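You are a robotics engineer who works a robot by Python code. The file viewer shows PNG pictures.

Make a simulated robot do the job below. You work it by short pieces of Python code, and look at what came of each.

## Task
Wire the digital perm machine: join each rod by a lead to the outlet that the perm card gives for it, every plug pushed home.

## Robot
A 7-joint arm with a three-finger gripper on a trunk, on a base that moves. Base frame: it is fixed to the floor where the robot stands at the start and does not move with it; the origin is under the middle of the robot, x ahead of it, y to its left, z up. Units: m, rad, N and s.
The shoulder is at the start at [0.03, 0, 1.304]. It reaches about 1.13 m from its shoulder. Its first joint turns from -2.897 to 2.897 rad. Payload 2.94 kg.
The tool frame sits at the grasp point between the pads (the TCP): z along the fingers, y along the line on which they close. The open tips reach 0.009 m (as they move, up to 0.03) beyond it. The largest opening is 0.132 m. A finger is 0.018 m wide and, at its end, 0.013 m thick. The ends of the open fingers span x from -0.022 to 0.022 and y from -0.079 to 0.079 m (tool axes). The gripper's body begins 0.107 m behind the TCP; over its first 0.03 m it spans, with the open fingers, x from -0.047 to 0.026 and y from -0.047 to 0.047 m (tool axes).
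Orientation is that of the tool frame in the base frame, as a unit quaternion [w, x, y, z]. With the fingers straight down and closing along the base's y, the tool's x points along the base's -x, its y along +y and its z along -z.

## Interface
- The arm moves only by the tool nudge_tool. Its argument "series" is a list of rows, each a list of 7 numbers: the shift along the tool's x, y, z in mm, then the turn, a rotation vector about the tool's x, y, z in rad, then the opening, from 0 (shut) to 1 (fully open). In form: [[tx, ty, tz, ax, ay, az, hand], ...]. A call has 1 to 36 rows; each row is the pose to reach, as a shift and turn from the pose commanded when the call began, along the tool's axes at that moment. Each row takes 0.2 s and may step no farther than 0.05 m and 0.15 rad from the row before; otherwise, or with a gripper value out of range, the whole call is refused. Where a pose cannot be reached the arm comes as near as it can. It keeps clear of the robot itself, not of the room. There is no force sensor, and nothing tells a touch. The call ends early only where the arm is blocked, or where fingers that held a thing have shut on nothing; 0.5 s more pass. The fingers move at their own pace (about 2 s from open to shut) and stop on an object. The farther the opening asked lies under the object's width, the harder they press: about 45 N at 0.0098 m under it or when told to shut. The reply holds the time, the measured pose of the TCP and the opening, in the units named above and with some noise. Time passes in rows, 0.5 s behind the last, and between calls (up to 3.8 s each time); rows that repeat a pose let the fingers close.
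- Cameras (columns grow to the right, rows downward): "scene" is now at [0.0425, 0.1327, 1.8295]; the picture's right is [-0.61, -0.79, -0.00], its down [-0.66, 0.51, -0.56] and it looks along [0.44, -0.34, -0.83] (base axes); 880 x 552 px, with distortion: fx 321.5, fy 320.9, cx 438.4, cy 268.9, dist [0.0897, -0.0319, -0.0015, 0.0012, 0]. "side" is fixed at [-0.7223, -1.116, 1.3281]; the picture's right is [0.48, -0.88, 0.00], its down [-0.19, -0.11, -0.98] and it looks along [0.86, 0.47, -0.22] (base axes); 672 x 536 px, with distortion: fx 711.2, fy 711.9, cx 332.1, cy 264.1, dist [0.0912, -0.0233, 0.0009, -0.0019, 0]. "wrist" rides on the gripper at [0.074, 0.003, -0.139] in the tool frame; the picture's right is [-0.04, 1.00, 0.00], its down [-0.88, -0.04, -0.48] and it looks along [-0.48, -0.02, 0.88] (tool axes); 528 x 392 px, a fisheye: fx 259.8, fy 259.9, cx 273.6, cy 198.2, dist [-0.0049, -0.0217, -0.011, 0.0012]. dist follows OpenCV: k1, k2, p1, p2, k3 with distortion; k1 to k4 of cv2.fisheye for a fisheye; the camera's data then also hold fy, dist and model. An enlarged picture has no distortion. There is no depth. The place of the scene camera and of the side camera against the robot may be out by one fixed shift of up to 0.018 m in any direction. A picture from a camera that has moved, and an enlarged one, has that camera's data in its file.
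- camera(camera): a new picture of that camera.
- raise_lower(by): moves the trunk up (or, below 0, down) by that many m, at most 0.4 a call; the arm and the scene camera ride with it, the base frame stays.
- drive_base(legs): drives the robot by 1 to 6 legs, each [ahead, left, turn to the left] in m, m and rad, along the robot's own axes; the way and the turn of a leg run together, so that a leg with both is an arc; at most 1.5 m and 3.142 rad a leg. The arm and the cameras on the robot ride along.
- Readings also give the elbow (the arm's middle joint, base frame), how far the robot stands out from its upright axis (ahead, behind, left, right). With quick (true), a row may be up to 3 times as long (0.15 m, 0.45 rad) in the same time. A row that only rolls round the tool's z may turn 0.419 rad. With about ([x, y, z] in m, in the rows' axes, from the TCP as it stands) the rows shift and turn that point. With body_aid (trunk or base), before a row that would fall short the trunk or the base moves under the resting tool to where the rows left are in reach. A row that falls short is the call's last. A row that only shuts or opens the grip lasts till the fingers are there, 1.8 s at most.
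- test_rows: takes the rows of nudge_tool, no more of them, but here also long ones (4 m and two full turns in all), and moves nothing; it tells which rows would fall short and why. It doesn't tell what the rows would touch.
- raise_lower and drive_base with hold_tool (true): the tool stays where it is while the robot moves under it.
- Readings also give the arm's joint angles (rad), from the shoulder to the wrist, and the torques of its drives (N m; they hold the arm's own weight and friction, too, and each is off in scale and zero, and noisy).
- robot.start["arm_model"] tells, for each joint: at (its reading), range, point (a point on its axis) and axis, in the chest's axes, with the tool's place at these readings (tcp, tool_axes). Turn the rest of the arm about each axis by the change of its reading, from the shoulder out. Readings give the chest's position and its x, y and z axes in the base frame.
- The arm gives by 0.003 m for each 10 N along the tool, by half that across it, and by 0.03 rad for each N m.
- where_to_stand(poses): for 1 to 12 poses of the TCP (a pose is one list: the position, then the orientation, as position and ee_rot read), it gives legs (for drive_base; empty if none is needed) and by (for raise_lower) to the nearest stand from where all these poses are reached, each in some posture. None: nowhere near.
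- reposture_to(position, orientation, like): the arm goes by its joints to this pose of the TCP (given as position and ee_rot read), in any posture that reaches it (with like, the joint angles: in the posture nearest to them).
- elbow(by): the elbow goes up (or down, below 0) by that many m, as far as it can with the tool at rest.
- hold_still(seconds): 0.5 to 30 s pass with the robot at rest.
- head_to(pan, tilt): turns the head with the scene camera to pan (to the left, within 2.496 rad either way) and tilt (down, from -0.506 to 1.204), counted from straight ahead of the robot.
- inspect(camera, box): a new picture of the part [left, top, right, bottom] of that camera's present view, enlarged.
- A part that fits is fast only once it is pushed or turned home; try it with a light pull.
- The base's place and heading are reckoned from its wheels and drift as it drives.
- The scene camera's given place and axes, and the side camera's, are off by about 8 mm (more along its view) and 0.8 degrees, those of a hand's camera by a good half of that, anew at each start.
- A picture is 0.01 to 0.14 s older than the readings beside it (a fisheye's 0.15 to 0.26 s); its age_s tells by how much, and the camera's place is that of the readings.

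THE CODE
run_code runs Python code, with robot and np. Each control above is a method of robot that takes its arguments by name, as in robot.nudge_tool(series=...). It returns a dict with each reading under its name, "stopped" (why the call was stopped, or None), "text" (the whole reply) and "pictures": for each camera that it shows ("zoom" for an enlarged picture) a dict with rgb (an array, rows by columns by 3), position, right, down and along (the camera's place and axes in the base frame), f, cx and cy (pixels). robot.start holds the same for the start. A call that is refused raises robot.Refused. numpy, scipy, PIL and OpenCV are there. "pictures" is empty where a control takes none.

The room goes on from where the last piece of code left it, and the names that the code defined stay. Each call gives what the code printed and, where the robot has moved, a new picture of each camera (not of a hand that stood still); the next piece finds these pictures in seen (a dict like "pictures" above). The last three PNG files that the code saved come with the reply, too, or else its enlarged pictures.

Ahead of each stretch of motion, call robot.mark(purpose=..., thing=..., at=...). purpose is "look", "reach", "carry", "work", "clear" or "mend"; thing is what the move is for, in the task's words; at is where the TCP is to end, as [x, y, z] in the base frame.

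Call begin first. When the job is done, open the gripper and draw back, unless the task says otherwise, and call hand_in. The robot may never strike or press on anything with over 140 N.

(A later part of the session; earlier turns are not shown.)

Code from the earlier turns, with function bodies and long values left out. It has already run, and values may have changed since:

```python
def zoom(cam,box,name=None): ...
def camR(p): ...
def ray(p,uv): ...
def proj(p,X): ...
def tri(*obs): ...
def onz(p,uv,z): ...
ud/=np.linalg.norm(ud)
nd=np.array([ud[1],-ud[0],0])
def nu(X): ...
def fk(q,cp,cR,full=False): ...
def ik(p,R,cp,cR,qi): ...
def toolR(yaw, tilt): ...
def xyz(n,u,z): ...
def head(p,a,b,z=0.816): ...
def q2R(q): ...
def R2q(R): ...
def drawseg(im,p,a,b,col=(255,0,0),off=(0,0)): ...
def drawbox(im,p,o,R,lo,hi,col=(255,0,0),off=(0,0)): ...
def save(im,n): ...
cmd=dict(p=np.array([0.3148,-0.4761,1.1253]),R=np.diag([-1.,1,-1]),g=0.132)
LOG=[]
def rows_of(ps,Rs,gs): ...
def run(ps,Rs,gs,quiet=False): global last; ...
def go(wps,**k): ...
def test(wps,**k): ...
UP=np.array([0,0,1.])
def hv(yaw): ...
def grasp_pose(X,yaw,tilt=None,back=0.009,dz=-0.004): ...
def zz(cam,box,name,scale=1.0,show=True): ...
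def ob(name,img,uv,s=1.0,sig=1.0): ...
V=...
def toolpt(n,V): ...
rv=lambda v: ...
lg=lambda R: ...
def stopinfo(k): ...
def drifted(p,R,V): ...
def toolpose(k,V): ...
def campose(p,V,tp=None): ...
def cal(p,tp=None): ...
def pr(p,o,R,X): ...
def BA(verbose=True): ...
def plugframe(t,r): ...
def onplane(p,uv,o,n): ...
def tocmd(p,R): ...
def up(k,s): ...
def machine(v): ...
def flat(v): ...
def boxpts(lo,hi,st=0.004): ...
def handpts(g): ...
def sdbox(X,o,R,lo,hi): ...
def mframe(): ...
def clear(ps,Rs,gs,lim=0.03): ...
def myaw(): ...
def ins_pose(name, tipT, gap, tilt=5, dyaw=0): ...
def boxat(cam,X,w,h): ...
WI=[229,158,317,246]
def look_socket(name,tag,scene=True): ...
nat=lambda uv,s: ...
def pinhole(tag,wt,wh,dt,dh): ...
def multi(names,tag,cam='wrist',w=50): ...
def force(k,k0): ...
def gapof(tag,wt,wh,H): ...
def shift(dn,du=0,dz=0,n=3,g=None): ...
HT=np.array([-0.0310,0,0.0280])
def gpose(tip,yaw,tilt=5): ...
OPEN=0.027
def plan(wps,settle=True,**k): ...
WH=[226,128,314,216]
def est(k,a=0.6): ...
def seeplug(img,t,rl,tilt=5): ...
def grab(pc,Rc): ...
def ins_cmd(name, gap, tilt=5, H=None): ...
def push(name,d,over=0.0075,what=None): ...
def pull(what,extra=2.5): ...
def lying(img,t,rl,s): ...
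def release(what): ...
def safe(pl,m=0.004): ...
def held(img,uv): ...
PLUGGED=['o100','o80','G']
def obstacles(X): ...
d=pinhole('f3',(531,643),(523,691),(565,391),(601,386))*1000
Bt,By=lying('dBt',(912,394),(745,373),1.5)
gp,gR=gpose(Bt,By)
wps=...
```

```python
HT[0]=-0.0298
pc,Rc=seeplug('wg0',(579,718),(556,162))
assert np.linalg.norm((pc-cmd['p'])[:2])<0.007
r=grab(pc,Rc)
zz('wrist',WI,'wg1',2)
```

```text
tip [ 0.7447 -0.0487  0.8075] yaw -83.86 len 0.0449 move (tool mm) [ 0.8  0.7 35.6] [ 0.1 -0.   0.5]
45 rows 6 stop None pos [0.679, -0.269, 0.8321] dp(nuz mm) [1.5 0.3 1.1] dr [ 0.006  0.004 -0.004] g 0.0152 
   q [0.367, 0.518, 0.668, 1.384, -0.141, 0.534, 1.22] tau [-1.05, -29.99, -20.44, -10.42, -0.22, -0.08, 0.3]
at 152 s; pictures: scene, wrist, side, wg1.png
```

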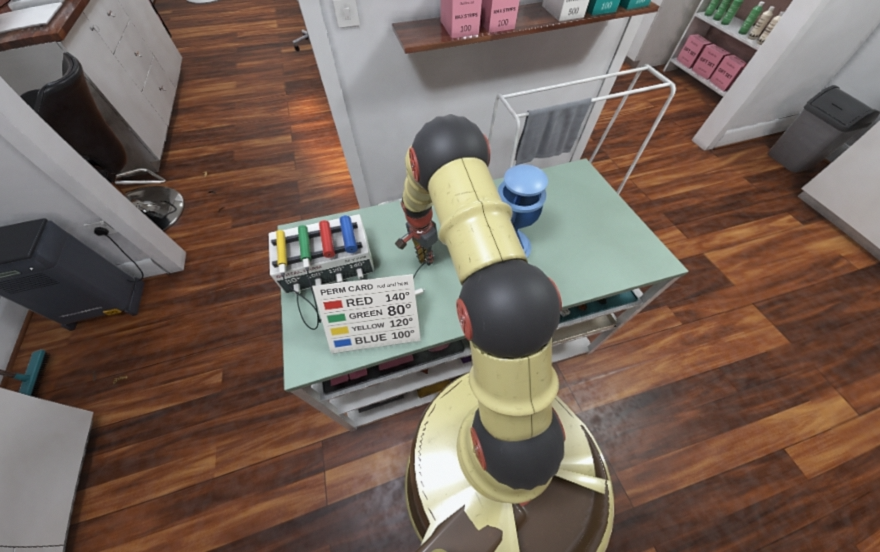

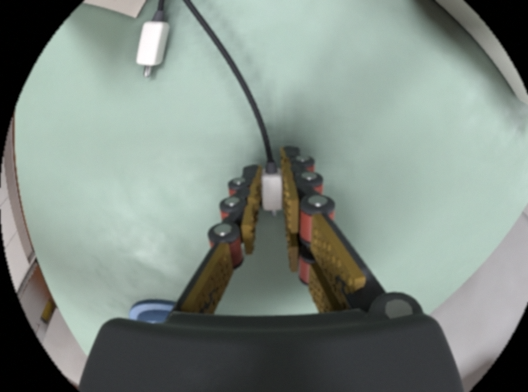

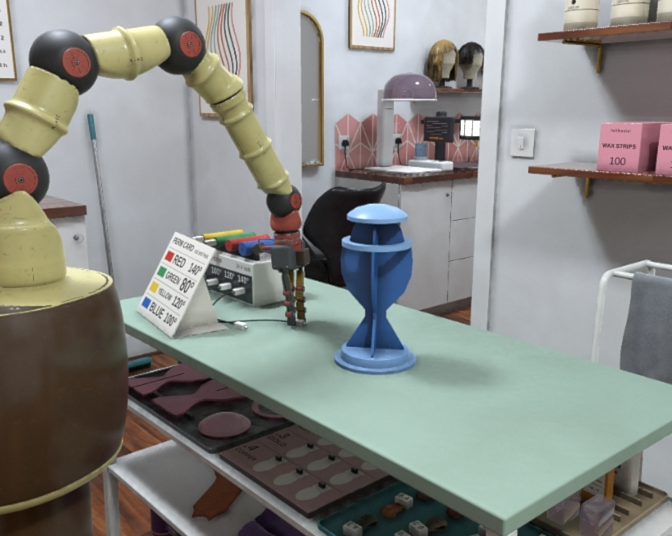

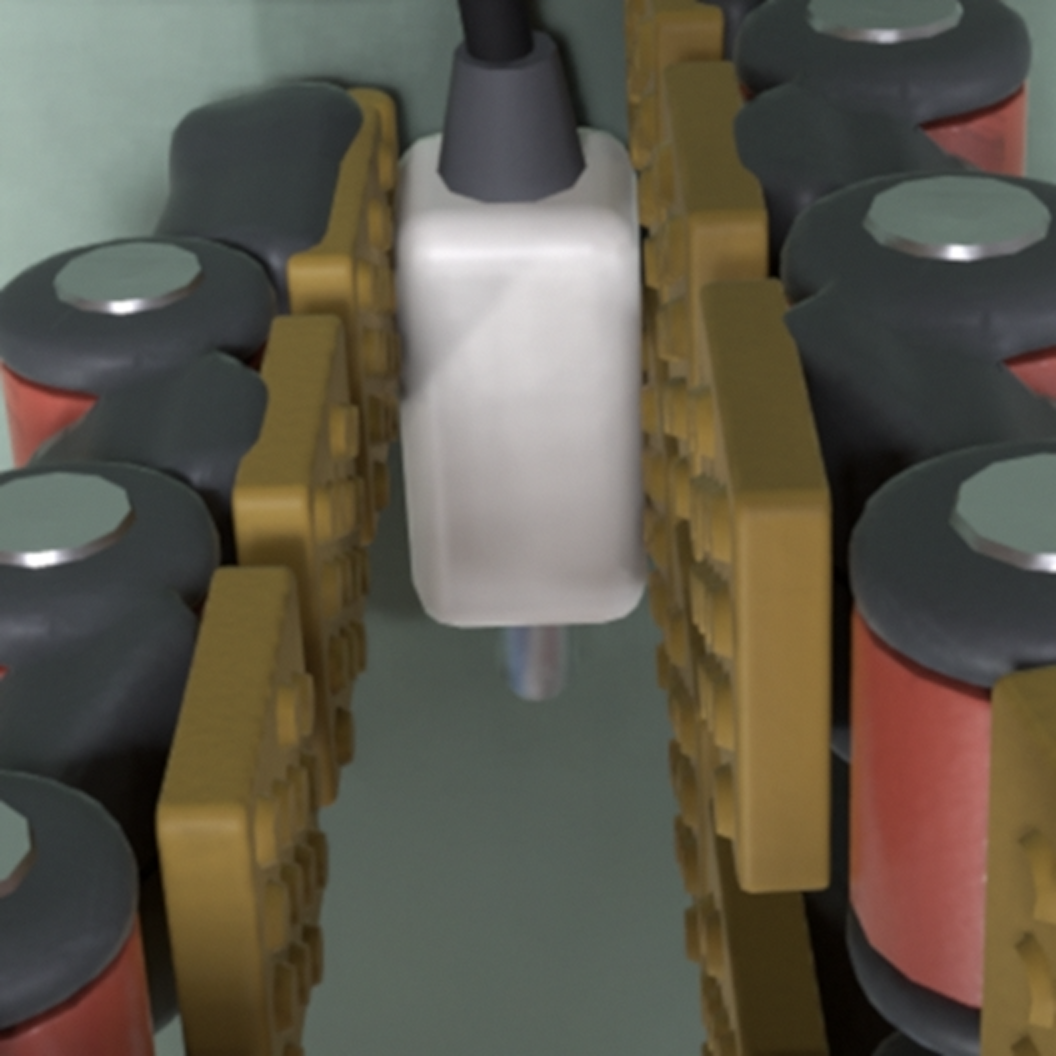

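```python
H=held('wg1',(537,663))
pi_,Ri_=ins_cmd('R',0.0025,H=H);pi_=pi_+mframe()@np.array([0,0.0005,0])
robot.mark(purpose='carry',thing='fourth lead, plug for the red rod',at=pi_.tolist())
wps=[(xyz(0.742,-0.04,0.90),None,None),(xyz(0.738,0.015,1.035),toolR(-62,5),None),(xyz(0.725,0.13,1.095),toolR(-38,5),None),(xyz(0.712,0.245,1.075),Ri_,None),(pi_+UP*0.04-nd*0.006,None,None),(pi_+UP*0.01-nd*0.004,None,None),(pi_,None,None)]
r=run(*safe(plan(wps,v=0.028,w=0.11,rnd=0.016),0.003));k0=len(LOG)-1
look_socket('R','g2',False)
```

```text
H [-0.0321 -0.0002  0.0284]
clearance {'fing-rodR': (16.5, 23)}
46 rows 24 stop None pos [0.7529, 0.0144, 0.9755] dp(nuz mm) [ 2.4 -0.1  1.3] dr [-0.003  0.002 -0.005] g 0.0152 
   q [-0.094, 0.358, 0.555, 1.422, -0.061, 0.726, 0.499] tau [-1.01, -28.77, -21.14, -12.45, -0.14, -0.23, 0.31]
at 158 s; pictures: scene, wrist, side, wg2.png, dg2.png
```

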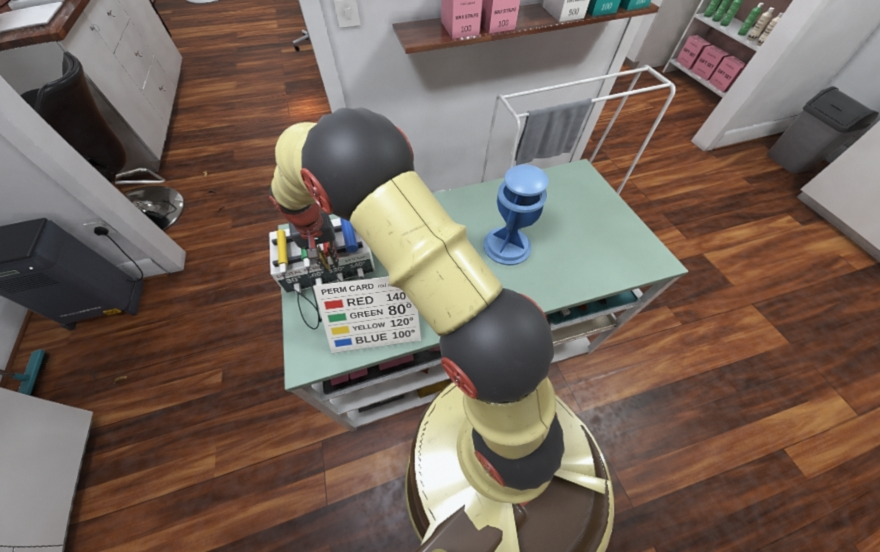

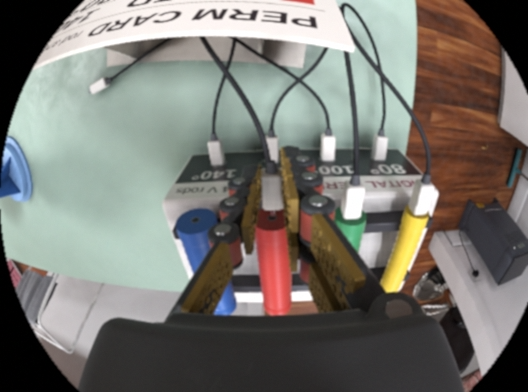

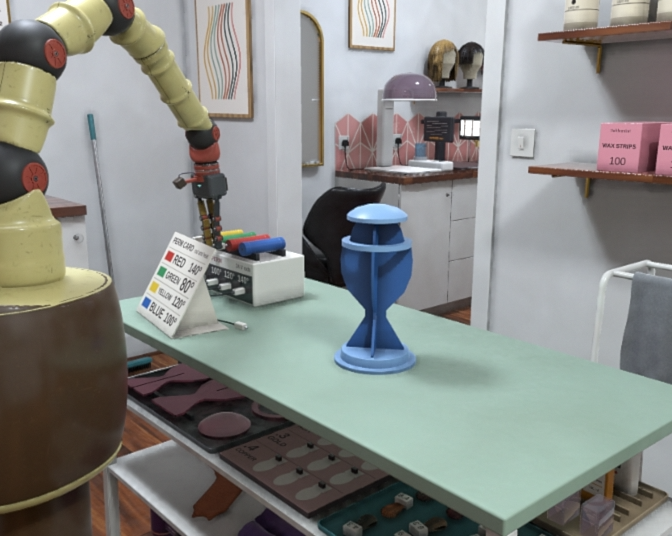

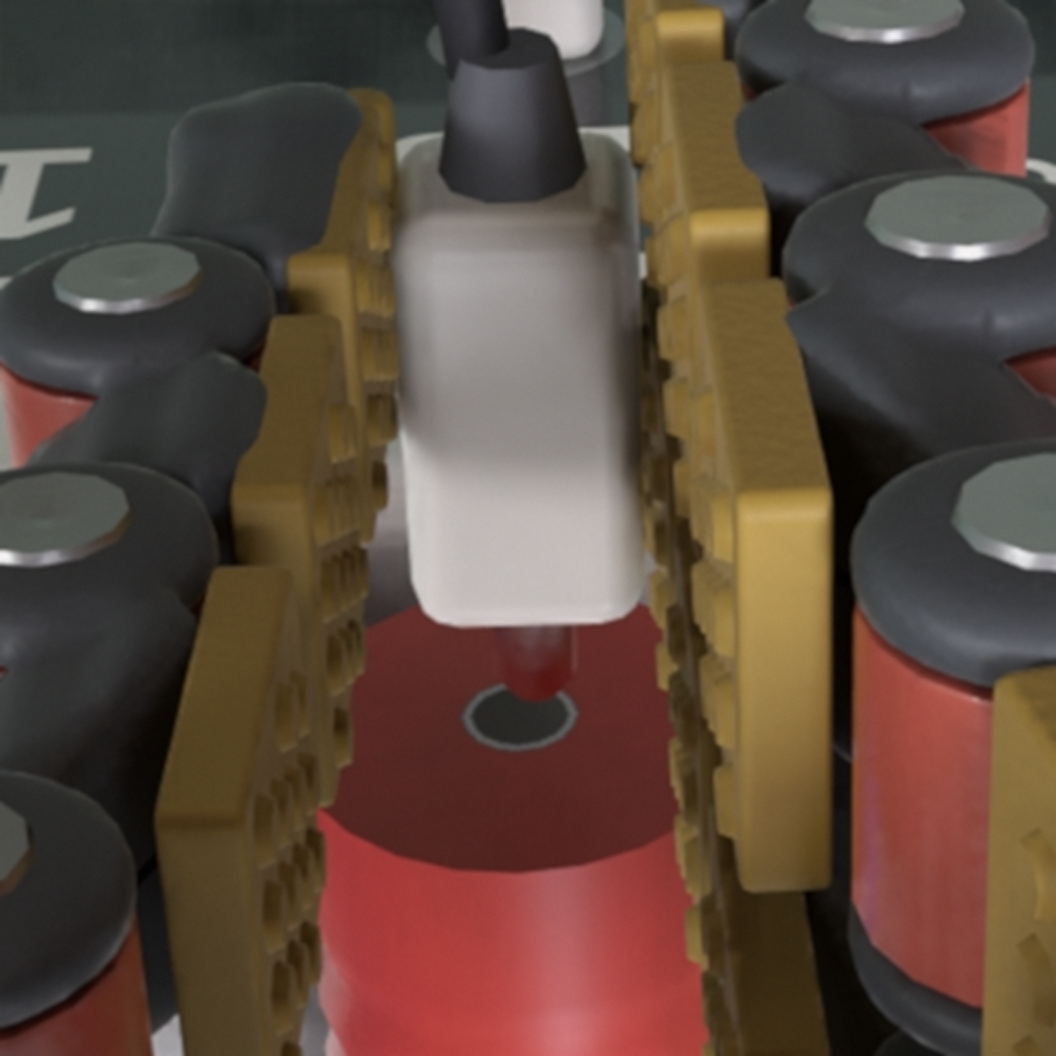

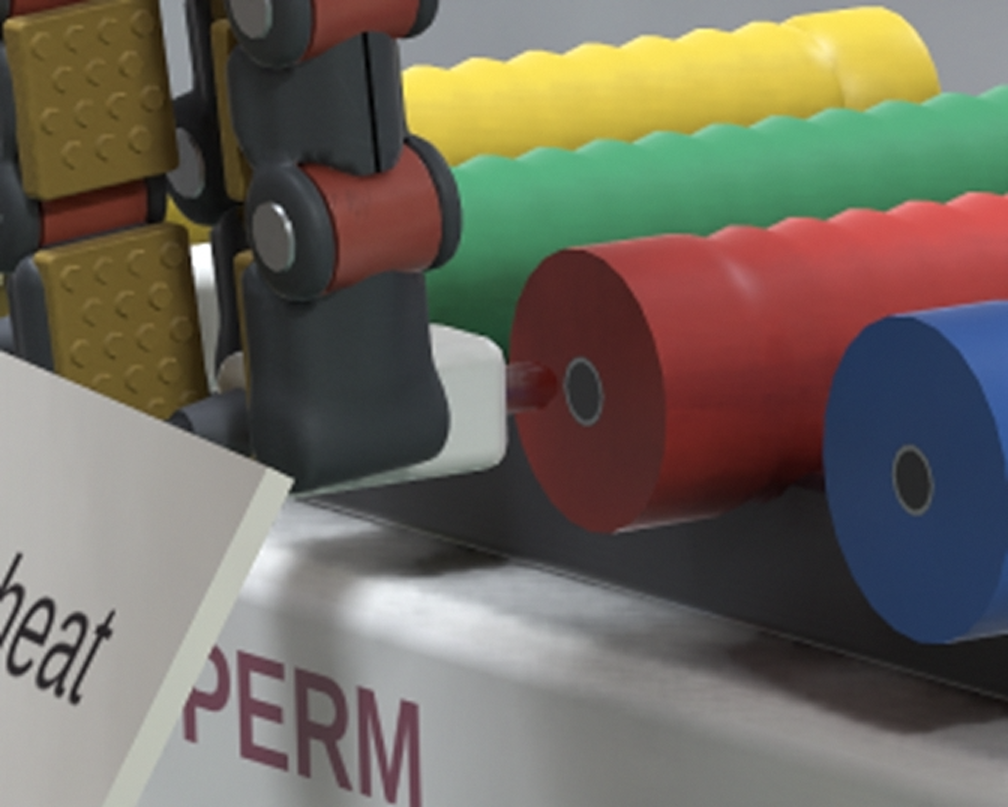

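```python
d=pinhole('g2',(536,663),(520,717),(534,387),(584,391))*1000
assert abs(d[1])<3 and abs(d[2])<3
r=push('R',d,over=0.0075,what='plug into the red rod')
look_socket('R','g3',False)
```

```text
hole - pin centre (n,u,z mm) [ 5.3754 -1.3419 -1.1106] [0.0003, 0.0003] [0.0004, 0.0004] tip in tool [-0.0318 -0.0002  0.0279]
47 rows 10 stop None pos [0.7646, 0.0089, 0.9743] dp(nuz mm) [-5.1  0.2  1.2] dr [ 0.002  0.011 -0.001] g 0.0152 
   q [-0.077, 0.405, 0.534, 1.372, -0.045, 0.759, 0.468] tau [5.24, -29.54, -24.36, -17.71, -1.91, -2.99, 0.42]
force [13.  -3.9 -1.8]
at 160 s; pictures: scene, wrist, side, wg3.png, dg3.png
```

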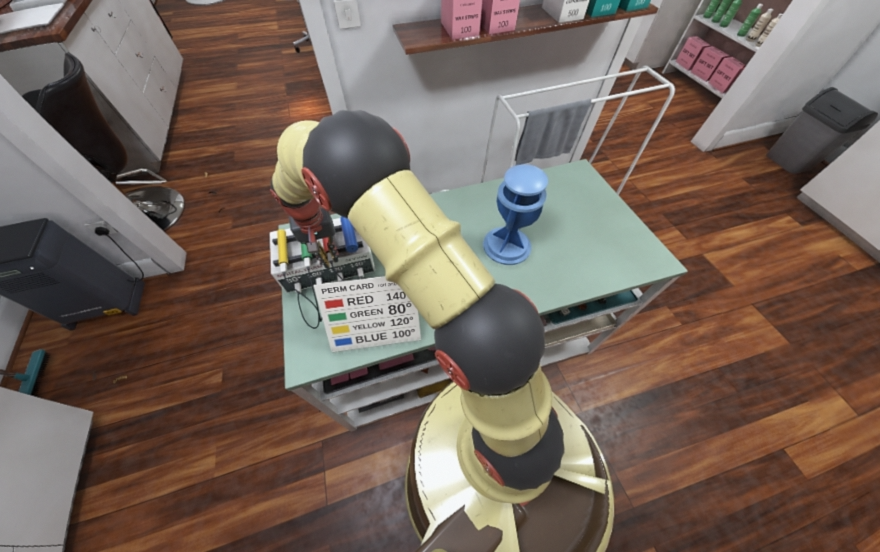

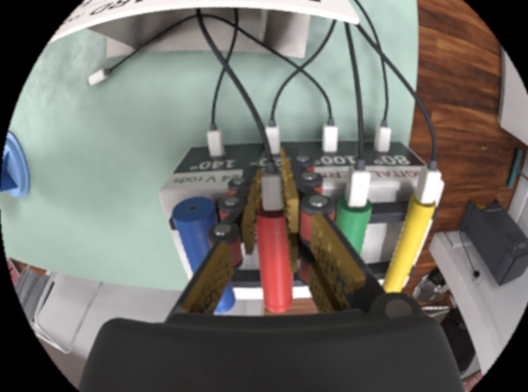

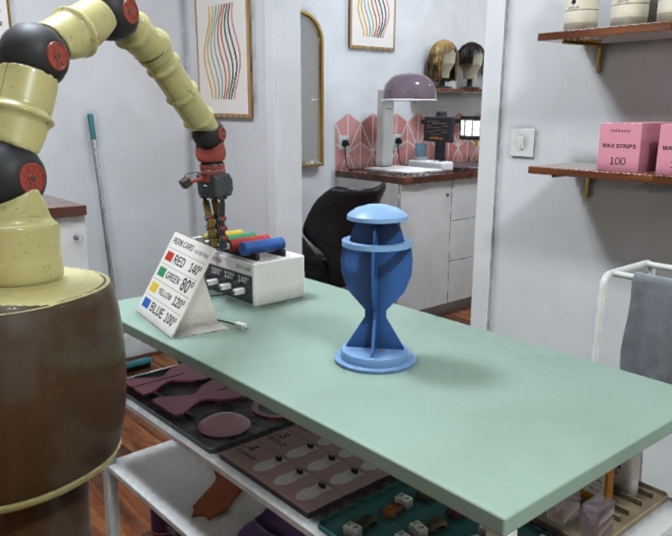

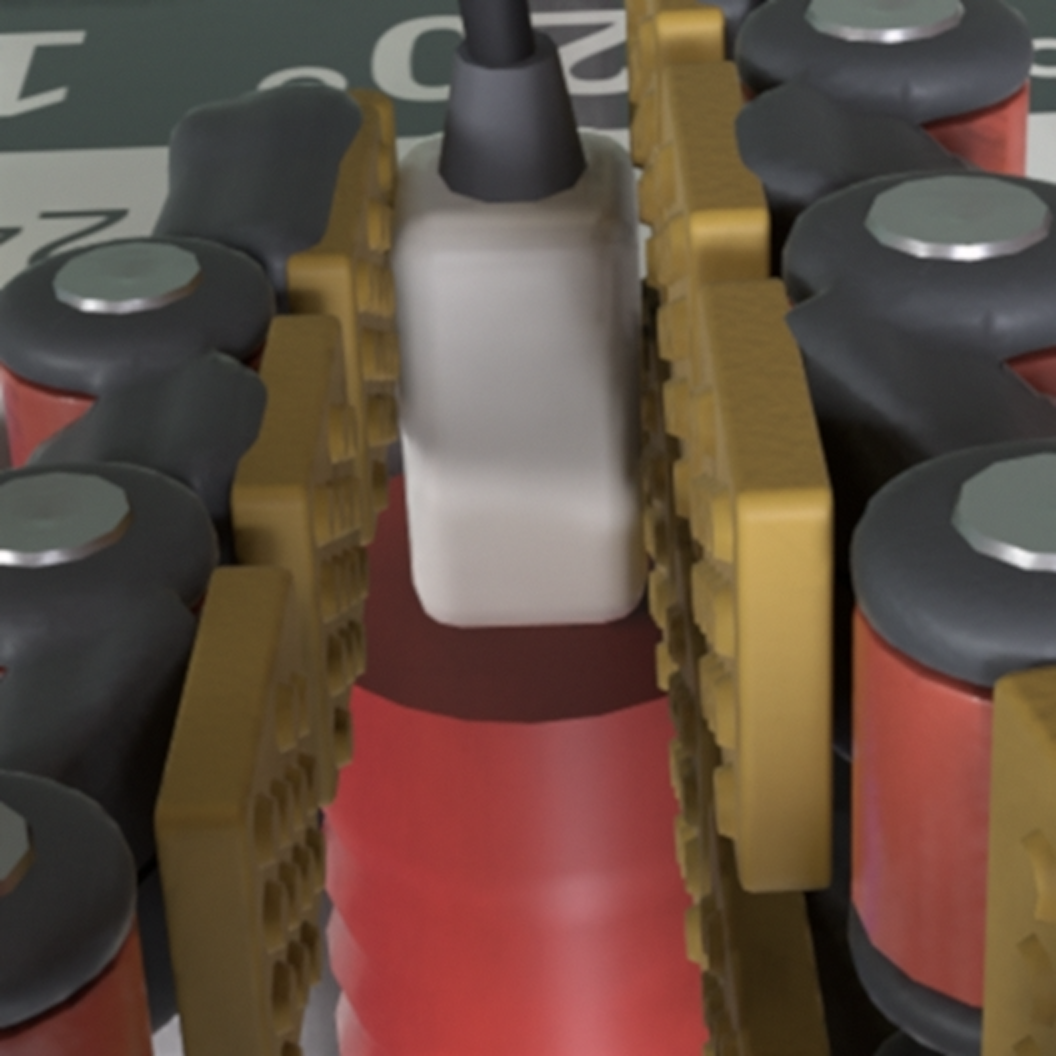

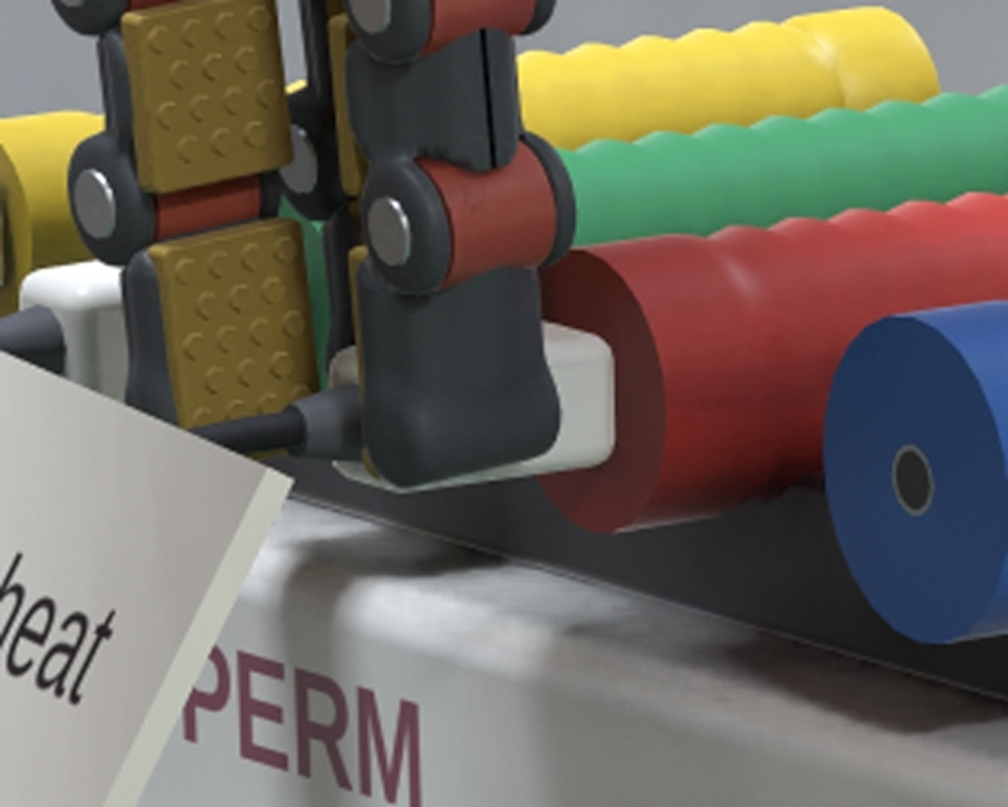

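```python
pull('plug in the red rod',2.5)
zz('wrist',WI,'wg4',1);zz('side',[210,300,270,348],'dDt3',1.5);zz('wrist',[80,0,360,170],'wDt3',1.8)
```

```text
48 rows 4 stop None pos [0.7642, 0.0089, 0.9738] dp(nuz mm) [4.5 0.  0.7] dr [ 0.    -0.    -0.001] g 0.0152 
   q [-0.082, 0.38, 0.545, 1.396, -0.054, 0.731, 0.478] tau [-0.75, -28.72, -19.48, -9.52, -0.25, 1.92, 0.37]
over 7.5 held back mm 2.1 force [-6.7 -4.   3. ]
at 161 s; pictures: scene, wrist, side, wg4.png, dDt3.png, wDt3.png
```

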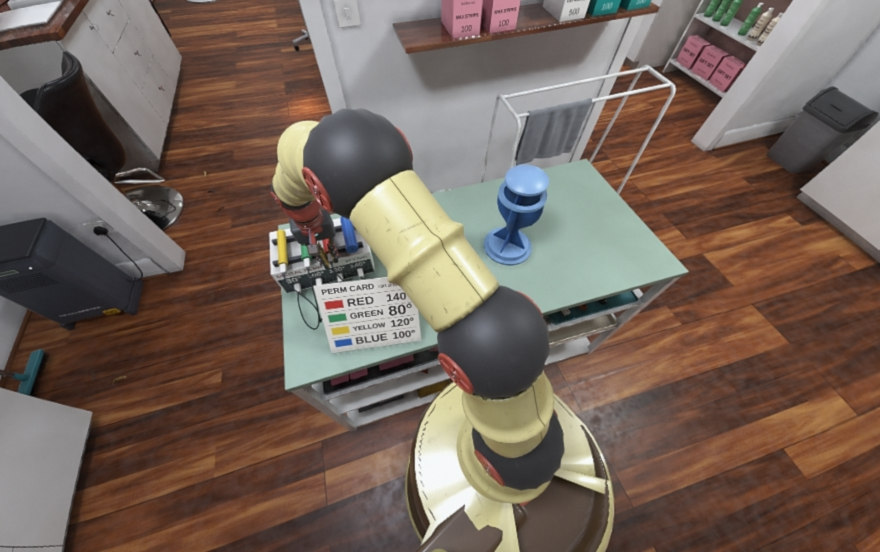

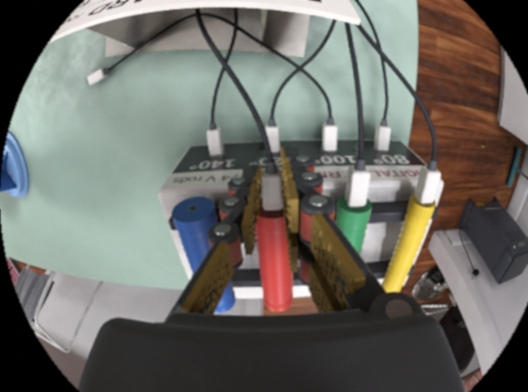

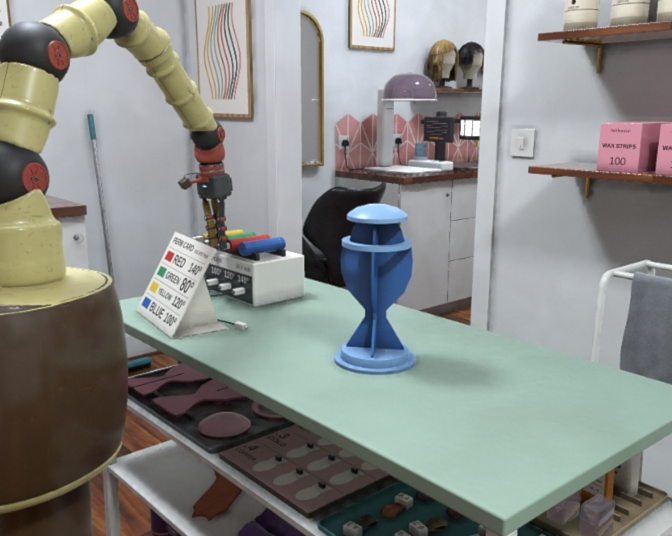

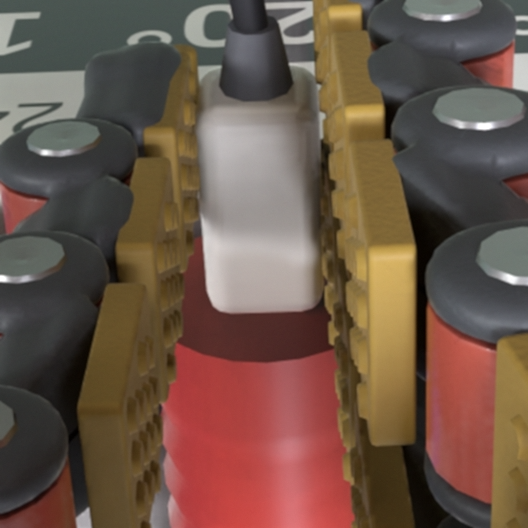

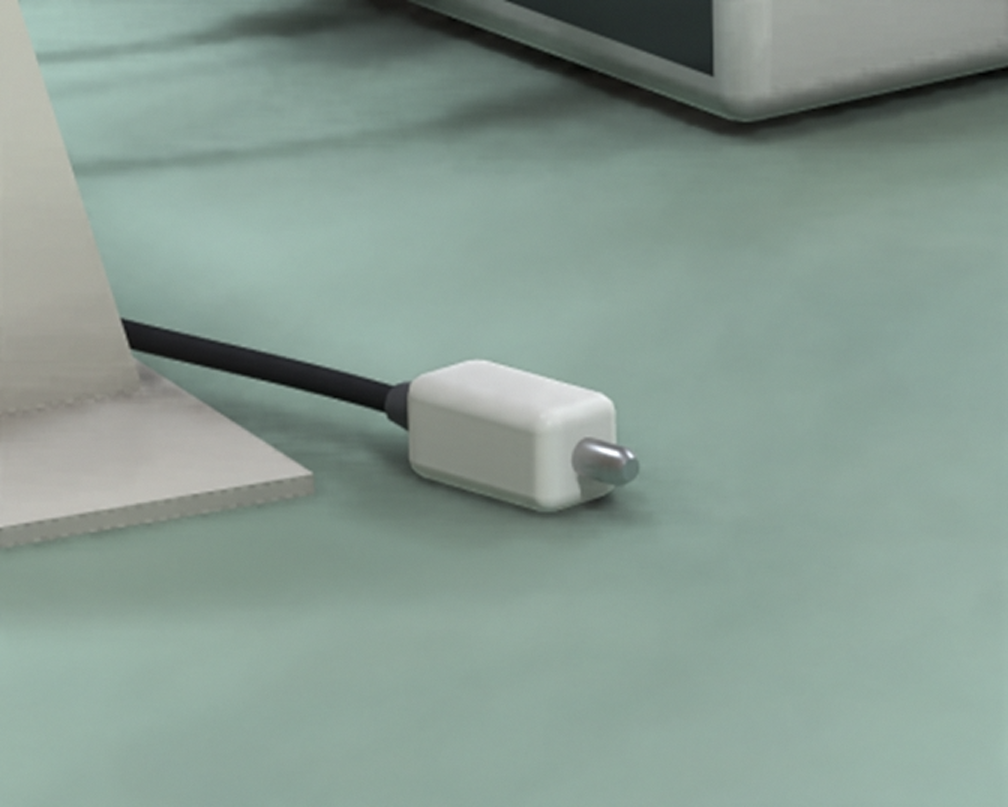

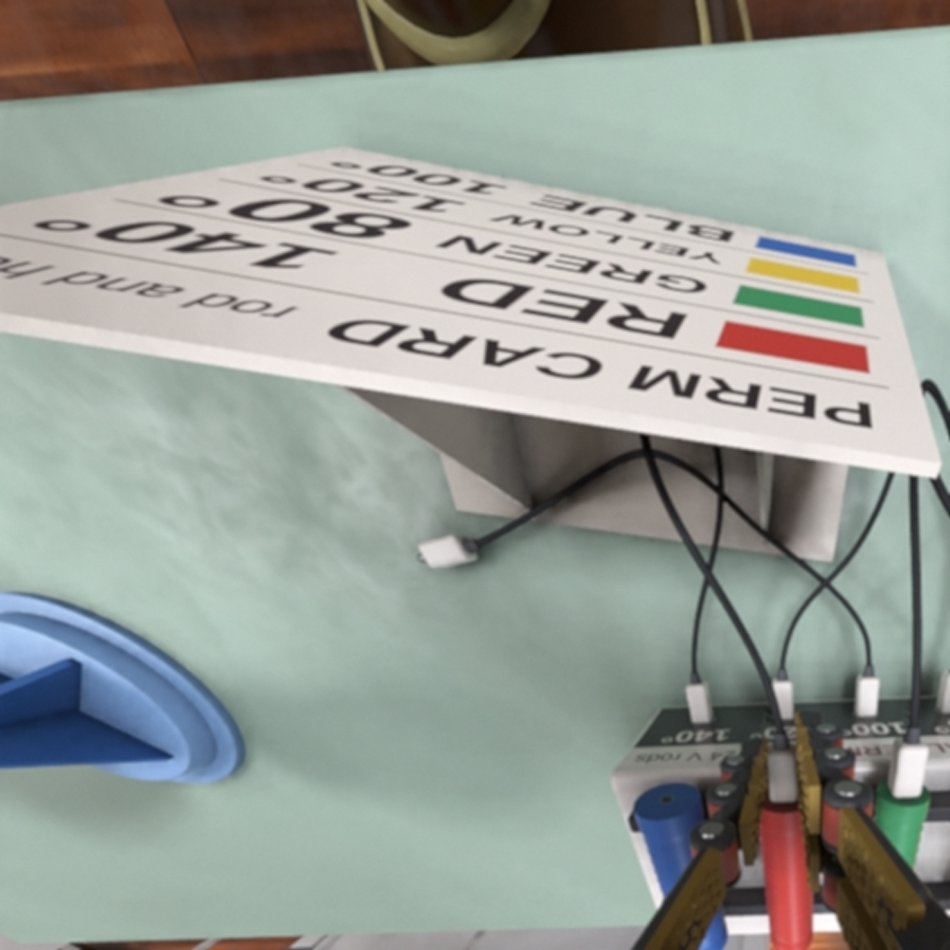

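```python
Dt,Dy=lying('dDt3',(620,466),(396,404),1.5)
HT[0]=-0.0293
def lean(p,R,yaw,roll,side):
    f=hv(yaw);l=np.cross(UP,f);c=p+R@np.array([0,0,0.026]);Q=rv(-f*np.radians(roll))
    return c+Q@(p-c)+l*side+UP*0.0008,Q@R
for tl in(5,3):
    for ro in(0,3,4,5):
        g2,R2=lean(*gpose(Dt,Dy,tl),Dy,ro,0.002);print(tl,ro,end=' ');clear([g2],[R2],[0.025])
g2,R2=lean(*gpose(Dt,Dy,4),Dy,4,0.002)
for X in[(.009,-.0125,.0288),(.009,-.0255,.0288),(-.009,-.0255,.0288),(.022,.0125,.0288),(.022,.0255,.0288)]: print(nu(g2+V['coff'][:3]+R2@np.array(X)))
```

```text
[0.6207 0.0173 0.8075] [0.6133 0.0615 0.8075] -100.52978131632452 0.04478317386200695
5 0 clearance {'body-card': (-1.9, 0), 'cam-card': (4.9, 0)}
5 3 clearance {'body-card': (-0.7, 0), 'cam-card': (12.9, 0)}
5 4 clearance {'body-card': (1.4, 0), 'cam-card': (15.6, 0)}
5 5 clearance {'body-card': (4.4, 0), 'cam-card': (18.4, 0)}
3 0 clearance {'body-card': (-1.8, 0), 'cam-card': (5.3, 0)}
3 3 clearance {'body-card': (1.1, 0), 'cam-card': (13.9, 0)}
3 4 clearance {'body-card': (3.5, 0), 'cam-card': (16.8, 0)}
3 5 clearance {'body-card': (6.2, 0), 'cam-card': (19.8, 0)}
[0.6039 0.0531 0.8051]
[0.5911 0.0509 0.806 ]
[0.5942 0.0333 0.8073]
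[0.6263 0.07   0.8026]
[0.6391 0.0722 0.8017]
at 161 s; pictures: none, as the robot has not moved
```

```python
for tl in(0,-3):
    for ro in(4,5,6):
        for dy in(0,-4):
            cen=Dt-hv(Dy)*0.026;g2,R2=lean(*gpose(cen+hv(Dy+dy)*0.026,Dy+dy,tl),Dy+dy,ro,0.002);print(tl,ro,dy,end=' ');clear([g2],[R2],[0.026])
```

```text
0 4 0 clearance {'body-card': (6.4, 0), 'cam-card': (20.5, 0)}
0 4 -4 clearance {'body-card': (7.7, 0), 'cam-card': (27.5, 0)}
0 5 0 clearance {'body-card': (9.5, 0), 'cam-card': (23.6, 0)}
0 5 -4 clearance {'body-card': (10.8, 0)}
0 6 0 clearance {'body-card': (12.5, 0), 'cam-card': (26.6, 0)}
0 6 -4 clearance {'body-card': (13.8, 0)}
-3 4 0 clearance {'body-card': (9.8, 0), 'cam-card': (24.5, 0)}
-3 4 -4 clearance {'body-card': (10.4, 0)}
-3 5 0 clearance {'body-card': (12.6, 0), 'cam-card': (27.5, 0)}
-3 5 -4 clearance {'body-card': (13.3, 0)}
-3 6 0 clearance {'body-card': (15.5, 0)}
-3 6 -4 clearance {'body-card': (16.3, 0)}
at 161 s; pictures: none, as the robot has not moved
```

```python
HT[0]=-0.0297
gp,gR=lean(*gpose(Dt,Dy,0),Dy,5,0.002)
wps=[(cmd['p']+UP*0.03-nd*0.004,None,OPEN),(cmd['p']+UP*0.05-nd*0.01-ud*0.025,toolR(-28,5),None),(xyz(0.675,0.10,1.01),toolR(-85,1),0.026),(gp-gR[:,2]*0.11+nd*0.01,gR,None),(gp-gR[:,2]*0.035,gR,None)]
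safe(plan(wps,v=0.034),0.004)
release('plug in the red rod');PLUGGED.append('R')
robot.mark(purpose='reach',thing='free plug of the first lead',at=gp.tolist())
r=go(wps,v=0.034)
zz('wrist',WH,'wh0',2);zz('scene',[375,235,455,305],'sh0')
```

```text
clearance {'fing-rodR': (6.9, 0), 'body-card': (9.4, 17)}
49 rows 1 stop None pos [0.7623, 0.0094, 0.9741] dp(nuz mm) [ 2.6 -0.2  1. ] dr [-0.    -0.002  0.001] g 0.0271 
   q [-0.082, 0.377, 0.548, 1.4, -0.058, 0.728, 0.482] tau [-1.04, -29.37, -20.85, -12.1, -0.19, -0.2, 0.35]
50 rows 18 stop None pos [0.6021, -0.1678, 0.8684] dp(nuz mm) [0.9 1.2 1.2] dr [-0.002  0.001 -0.003] g 0.0271 
   q [0.269, 0.319, 0.712, 1.607, -0.016, 0.581, 1.501] tau [-1.27, -24.6, -19.07, -9.35, -0.22, 0.34, 0.37]
at 167 s; pictures: scene, wrist, side, wh0.png, sh0.png
```

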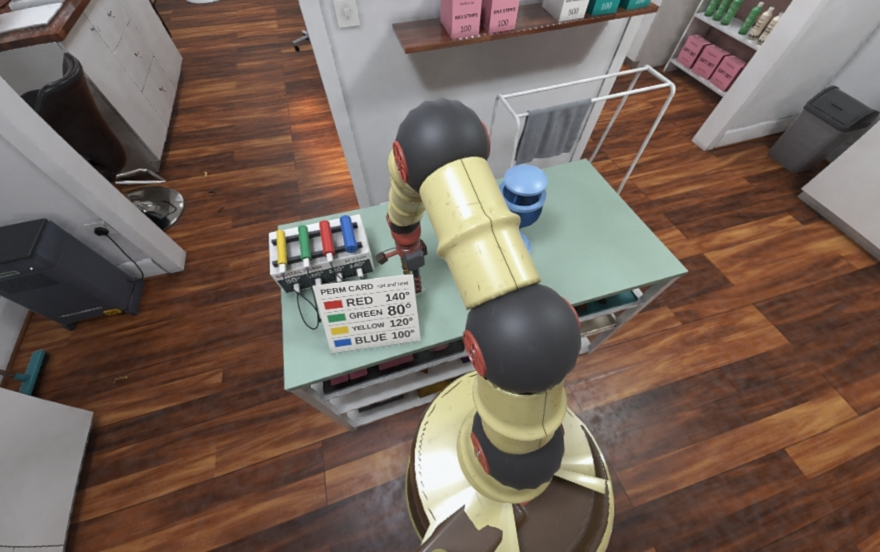

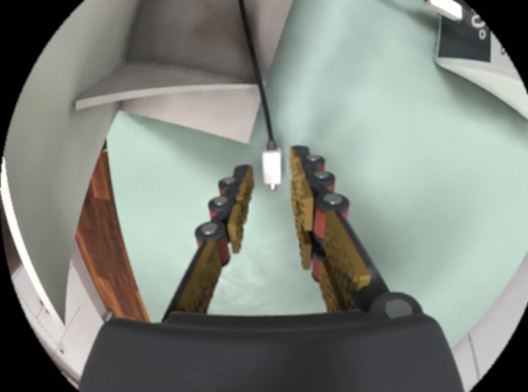

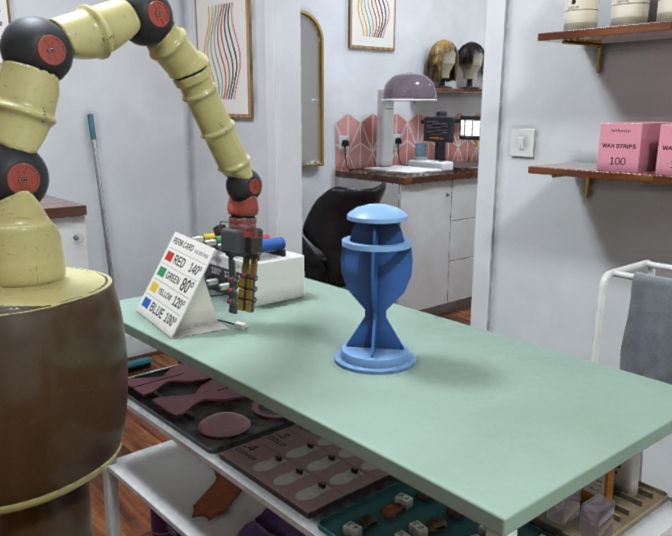

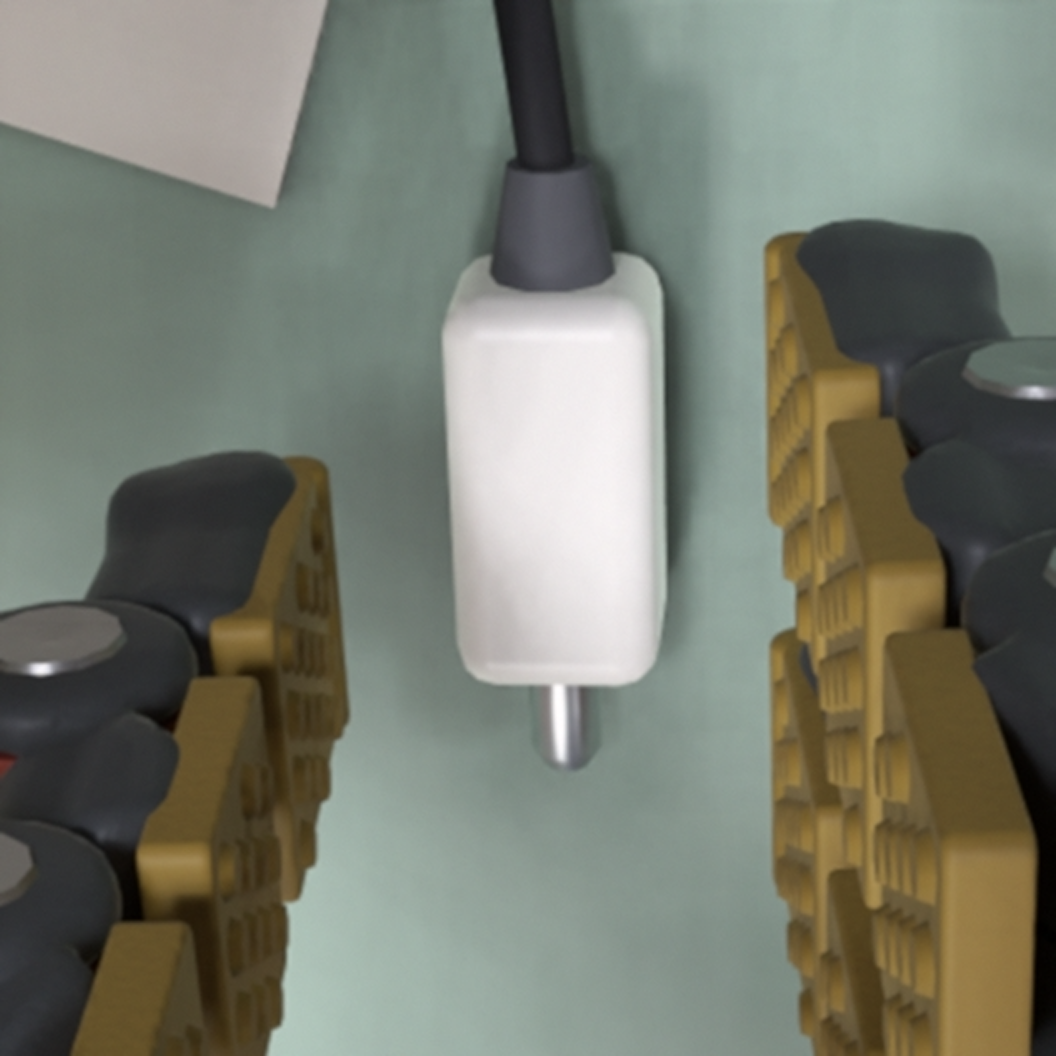

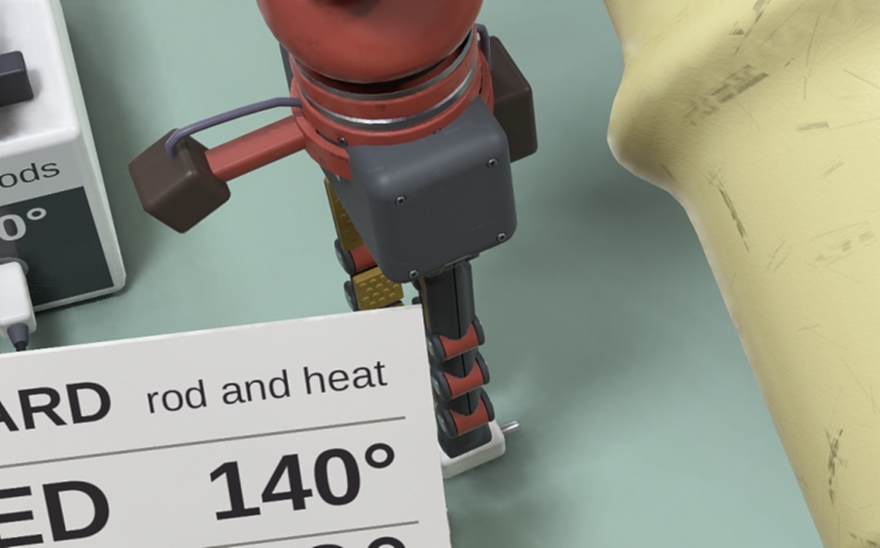

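```python
pc,Rc=seeplug('wh0',(567,739),(548,162),0)
yw=np.degrees(np.arctan2(-Rc[1,0],-Rc[0,0]));pc,Rc=lean(pc,Rc,yw,5,0.002);print((cmd['R'].T@(pc-cmd['p'])*1000))
safe(plan([(pc,Rc,None)],v=0.025),0.005);assert np.linalg.norm((pc-cmd['p'])[:2])<0.008
r=grab(pc,Rc)
zz('wrist',WI,'wh1',2);zz('side',[210,300,270,348],'dh1',1.5)
```

```text
tip [0.6223 0.0212 0.8075] yaw -101.53 len 0.045 move (tool mm) [ 2.9 -5.4 35.6] [-4.9  0.1  1. ]
[ 2.9789  1.8682 34.8574]
clearance {'body-card': (9.4, 0)}
51 rows 6 stop None pos [0.6019, -0.1668, 0.8336] dp(nuz mm) [ 2.  -0.7  1.3] dr [ 0.002  0.002 -0.003] g 0.0153 
   q [0.267, 0.379, 0.735, 1.578, -0.005, 0.534, 1.513] tau [-1.33, -25.58, -18.35, -8.79, -0.18, 0.4, 0.36]
at 170 s; pictures: scene, wrist, side, wh1.png, dh1.png
```

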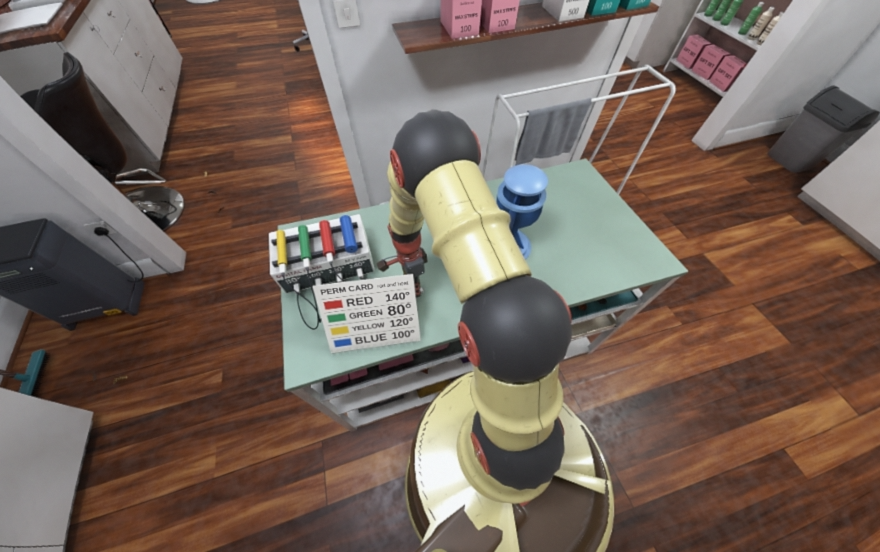

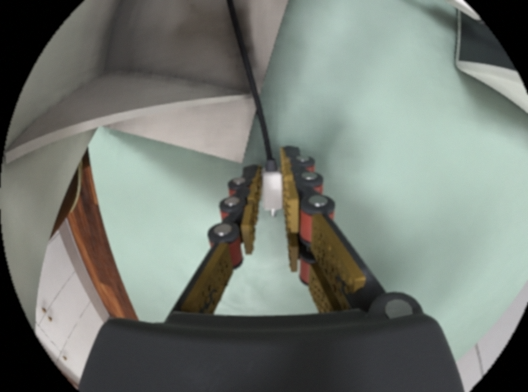

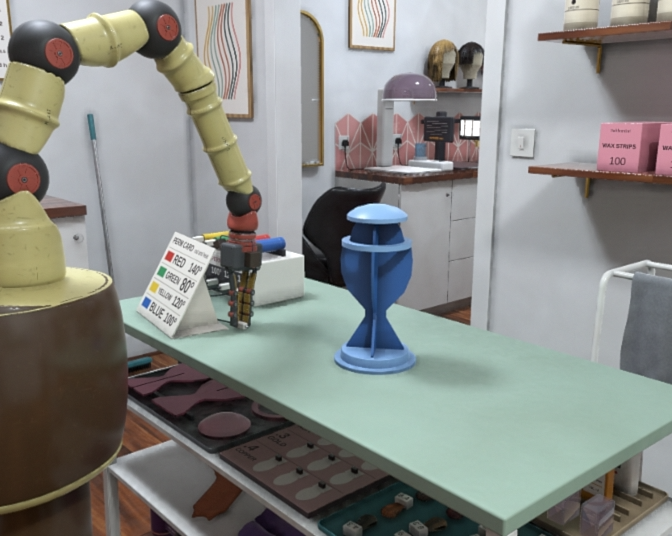

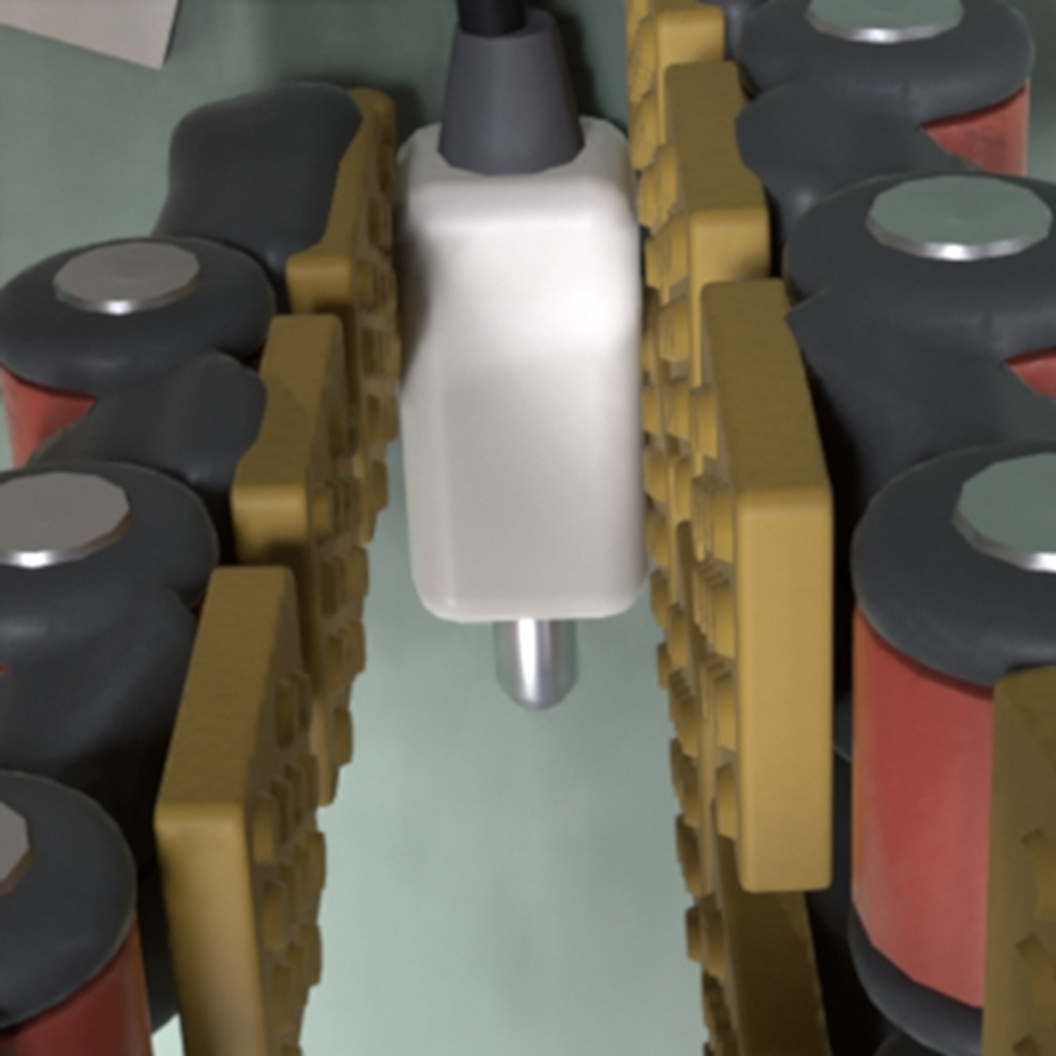

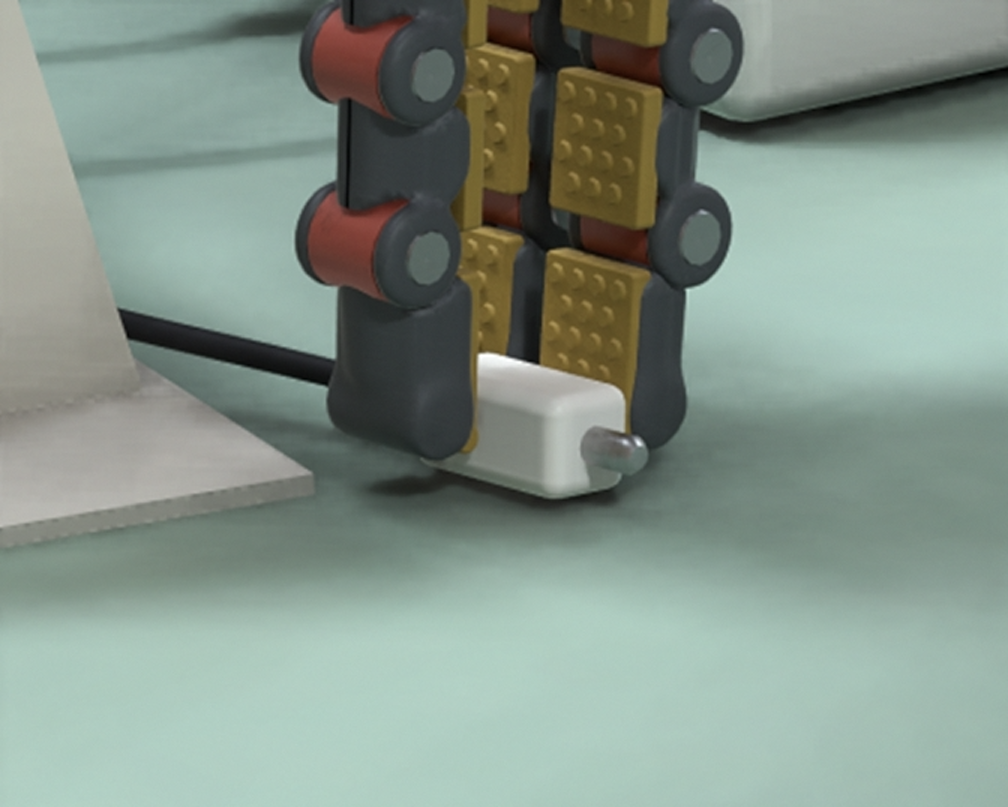

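```python
H=onplane(cal('wh1',(np.zeros(3),np.eye(3))),nat((537,672),2),np.array([0,0,0.0256]),UP);print(H)
pi_,Ri_=ins_cmd('B',0.003,tilt=0,H=H)
robot.mark(purpose='carry',thing='first lead, plug for the blue rod',at=pi_.tolist())
wps=[(cmd['p']+UP*0.03+nd*0.018,None,None),(xyz(0.68,0.115,0.945),toolR(-58,0),None),(pi_-nd*0.014-ud*0.005,Ri_,None),(pi_,Ri_,None)]
r=run(*safe(plan(wps,v=0.026,w=0.11,rnd=0.014),0.005));k0=len(LOG)-1
look_socket('B','h2',False)
```

```text
[-0.0311 -0.0001  0.0256]
clearance {'body-card': (12.6, 0), 'fing-rodB': (14.3, 17)}
52 rows 18 stop None pos [0.7321, -0.0488, 0.9757] dp(nuz mm) [ 2.3 -1.3  1.4] dr [ 0.001  0.004 -0.003] g 0.0153 
   q [0.023, 0.356, 0.553, 1.426, 0.002, 0.801, 0.337] tau [-1.05, -27.95, -21.69, -12.59, -0.13, 0.22, 0.38]
at 174 s; pictures: scene, wrist, side, wh2.png, dh2.png
```

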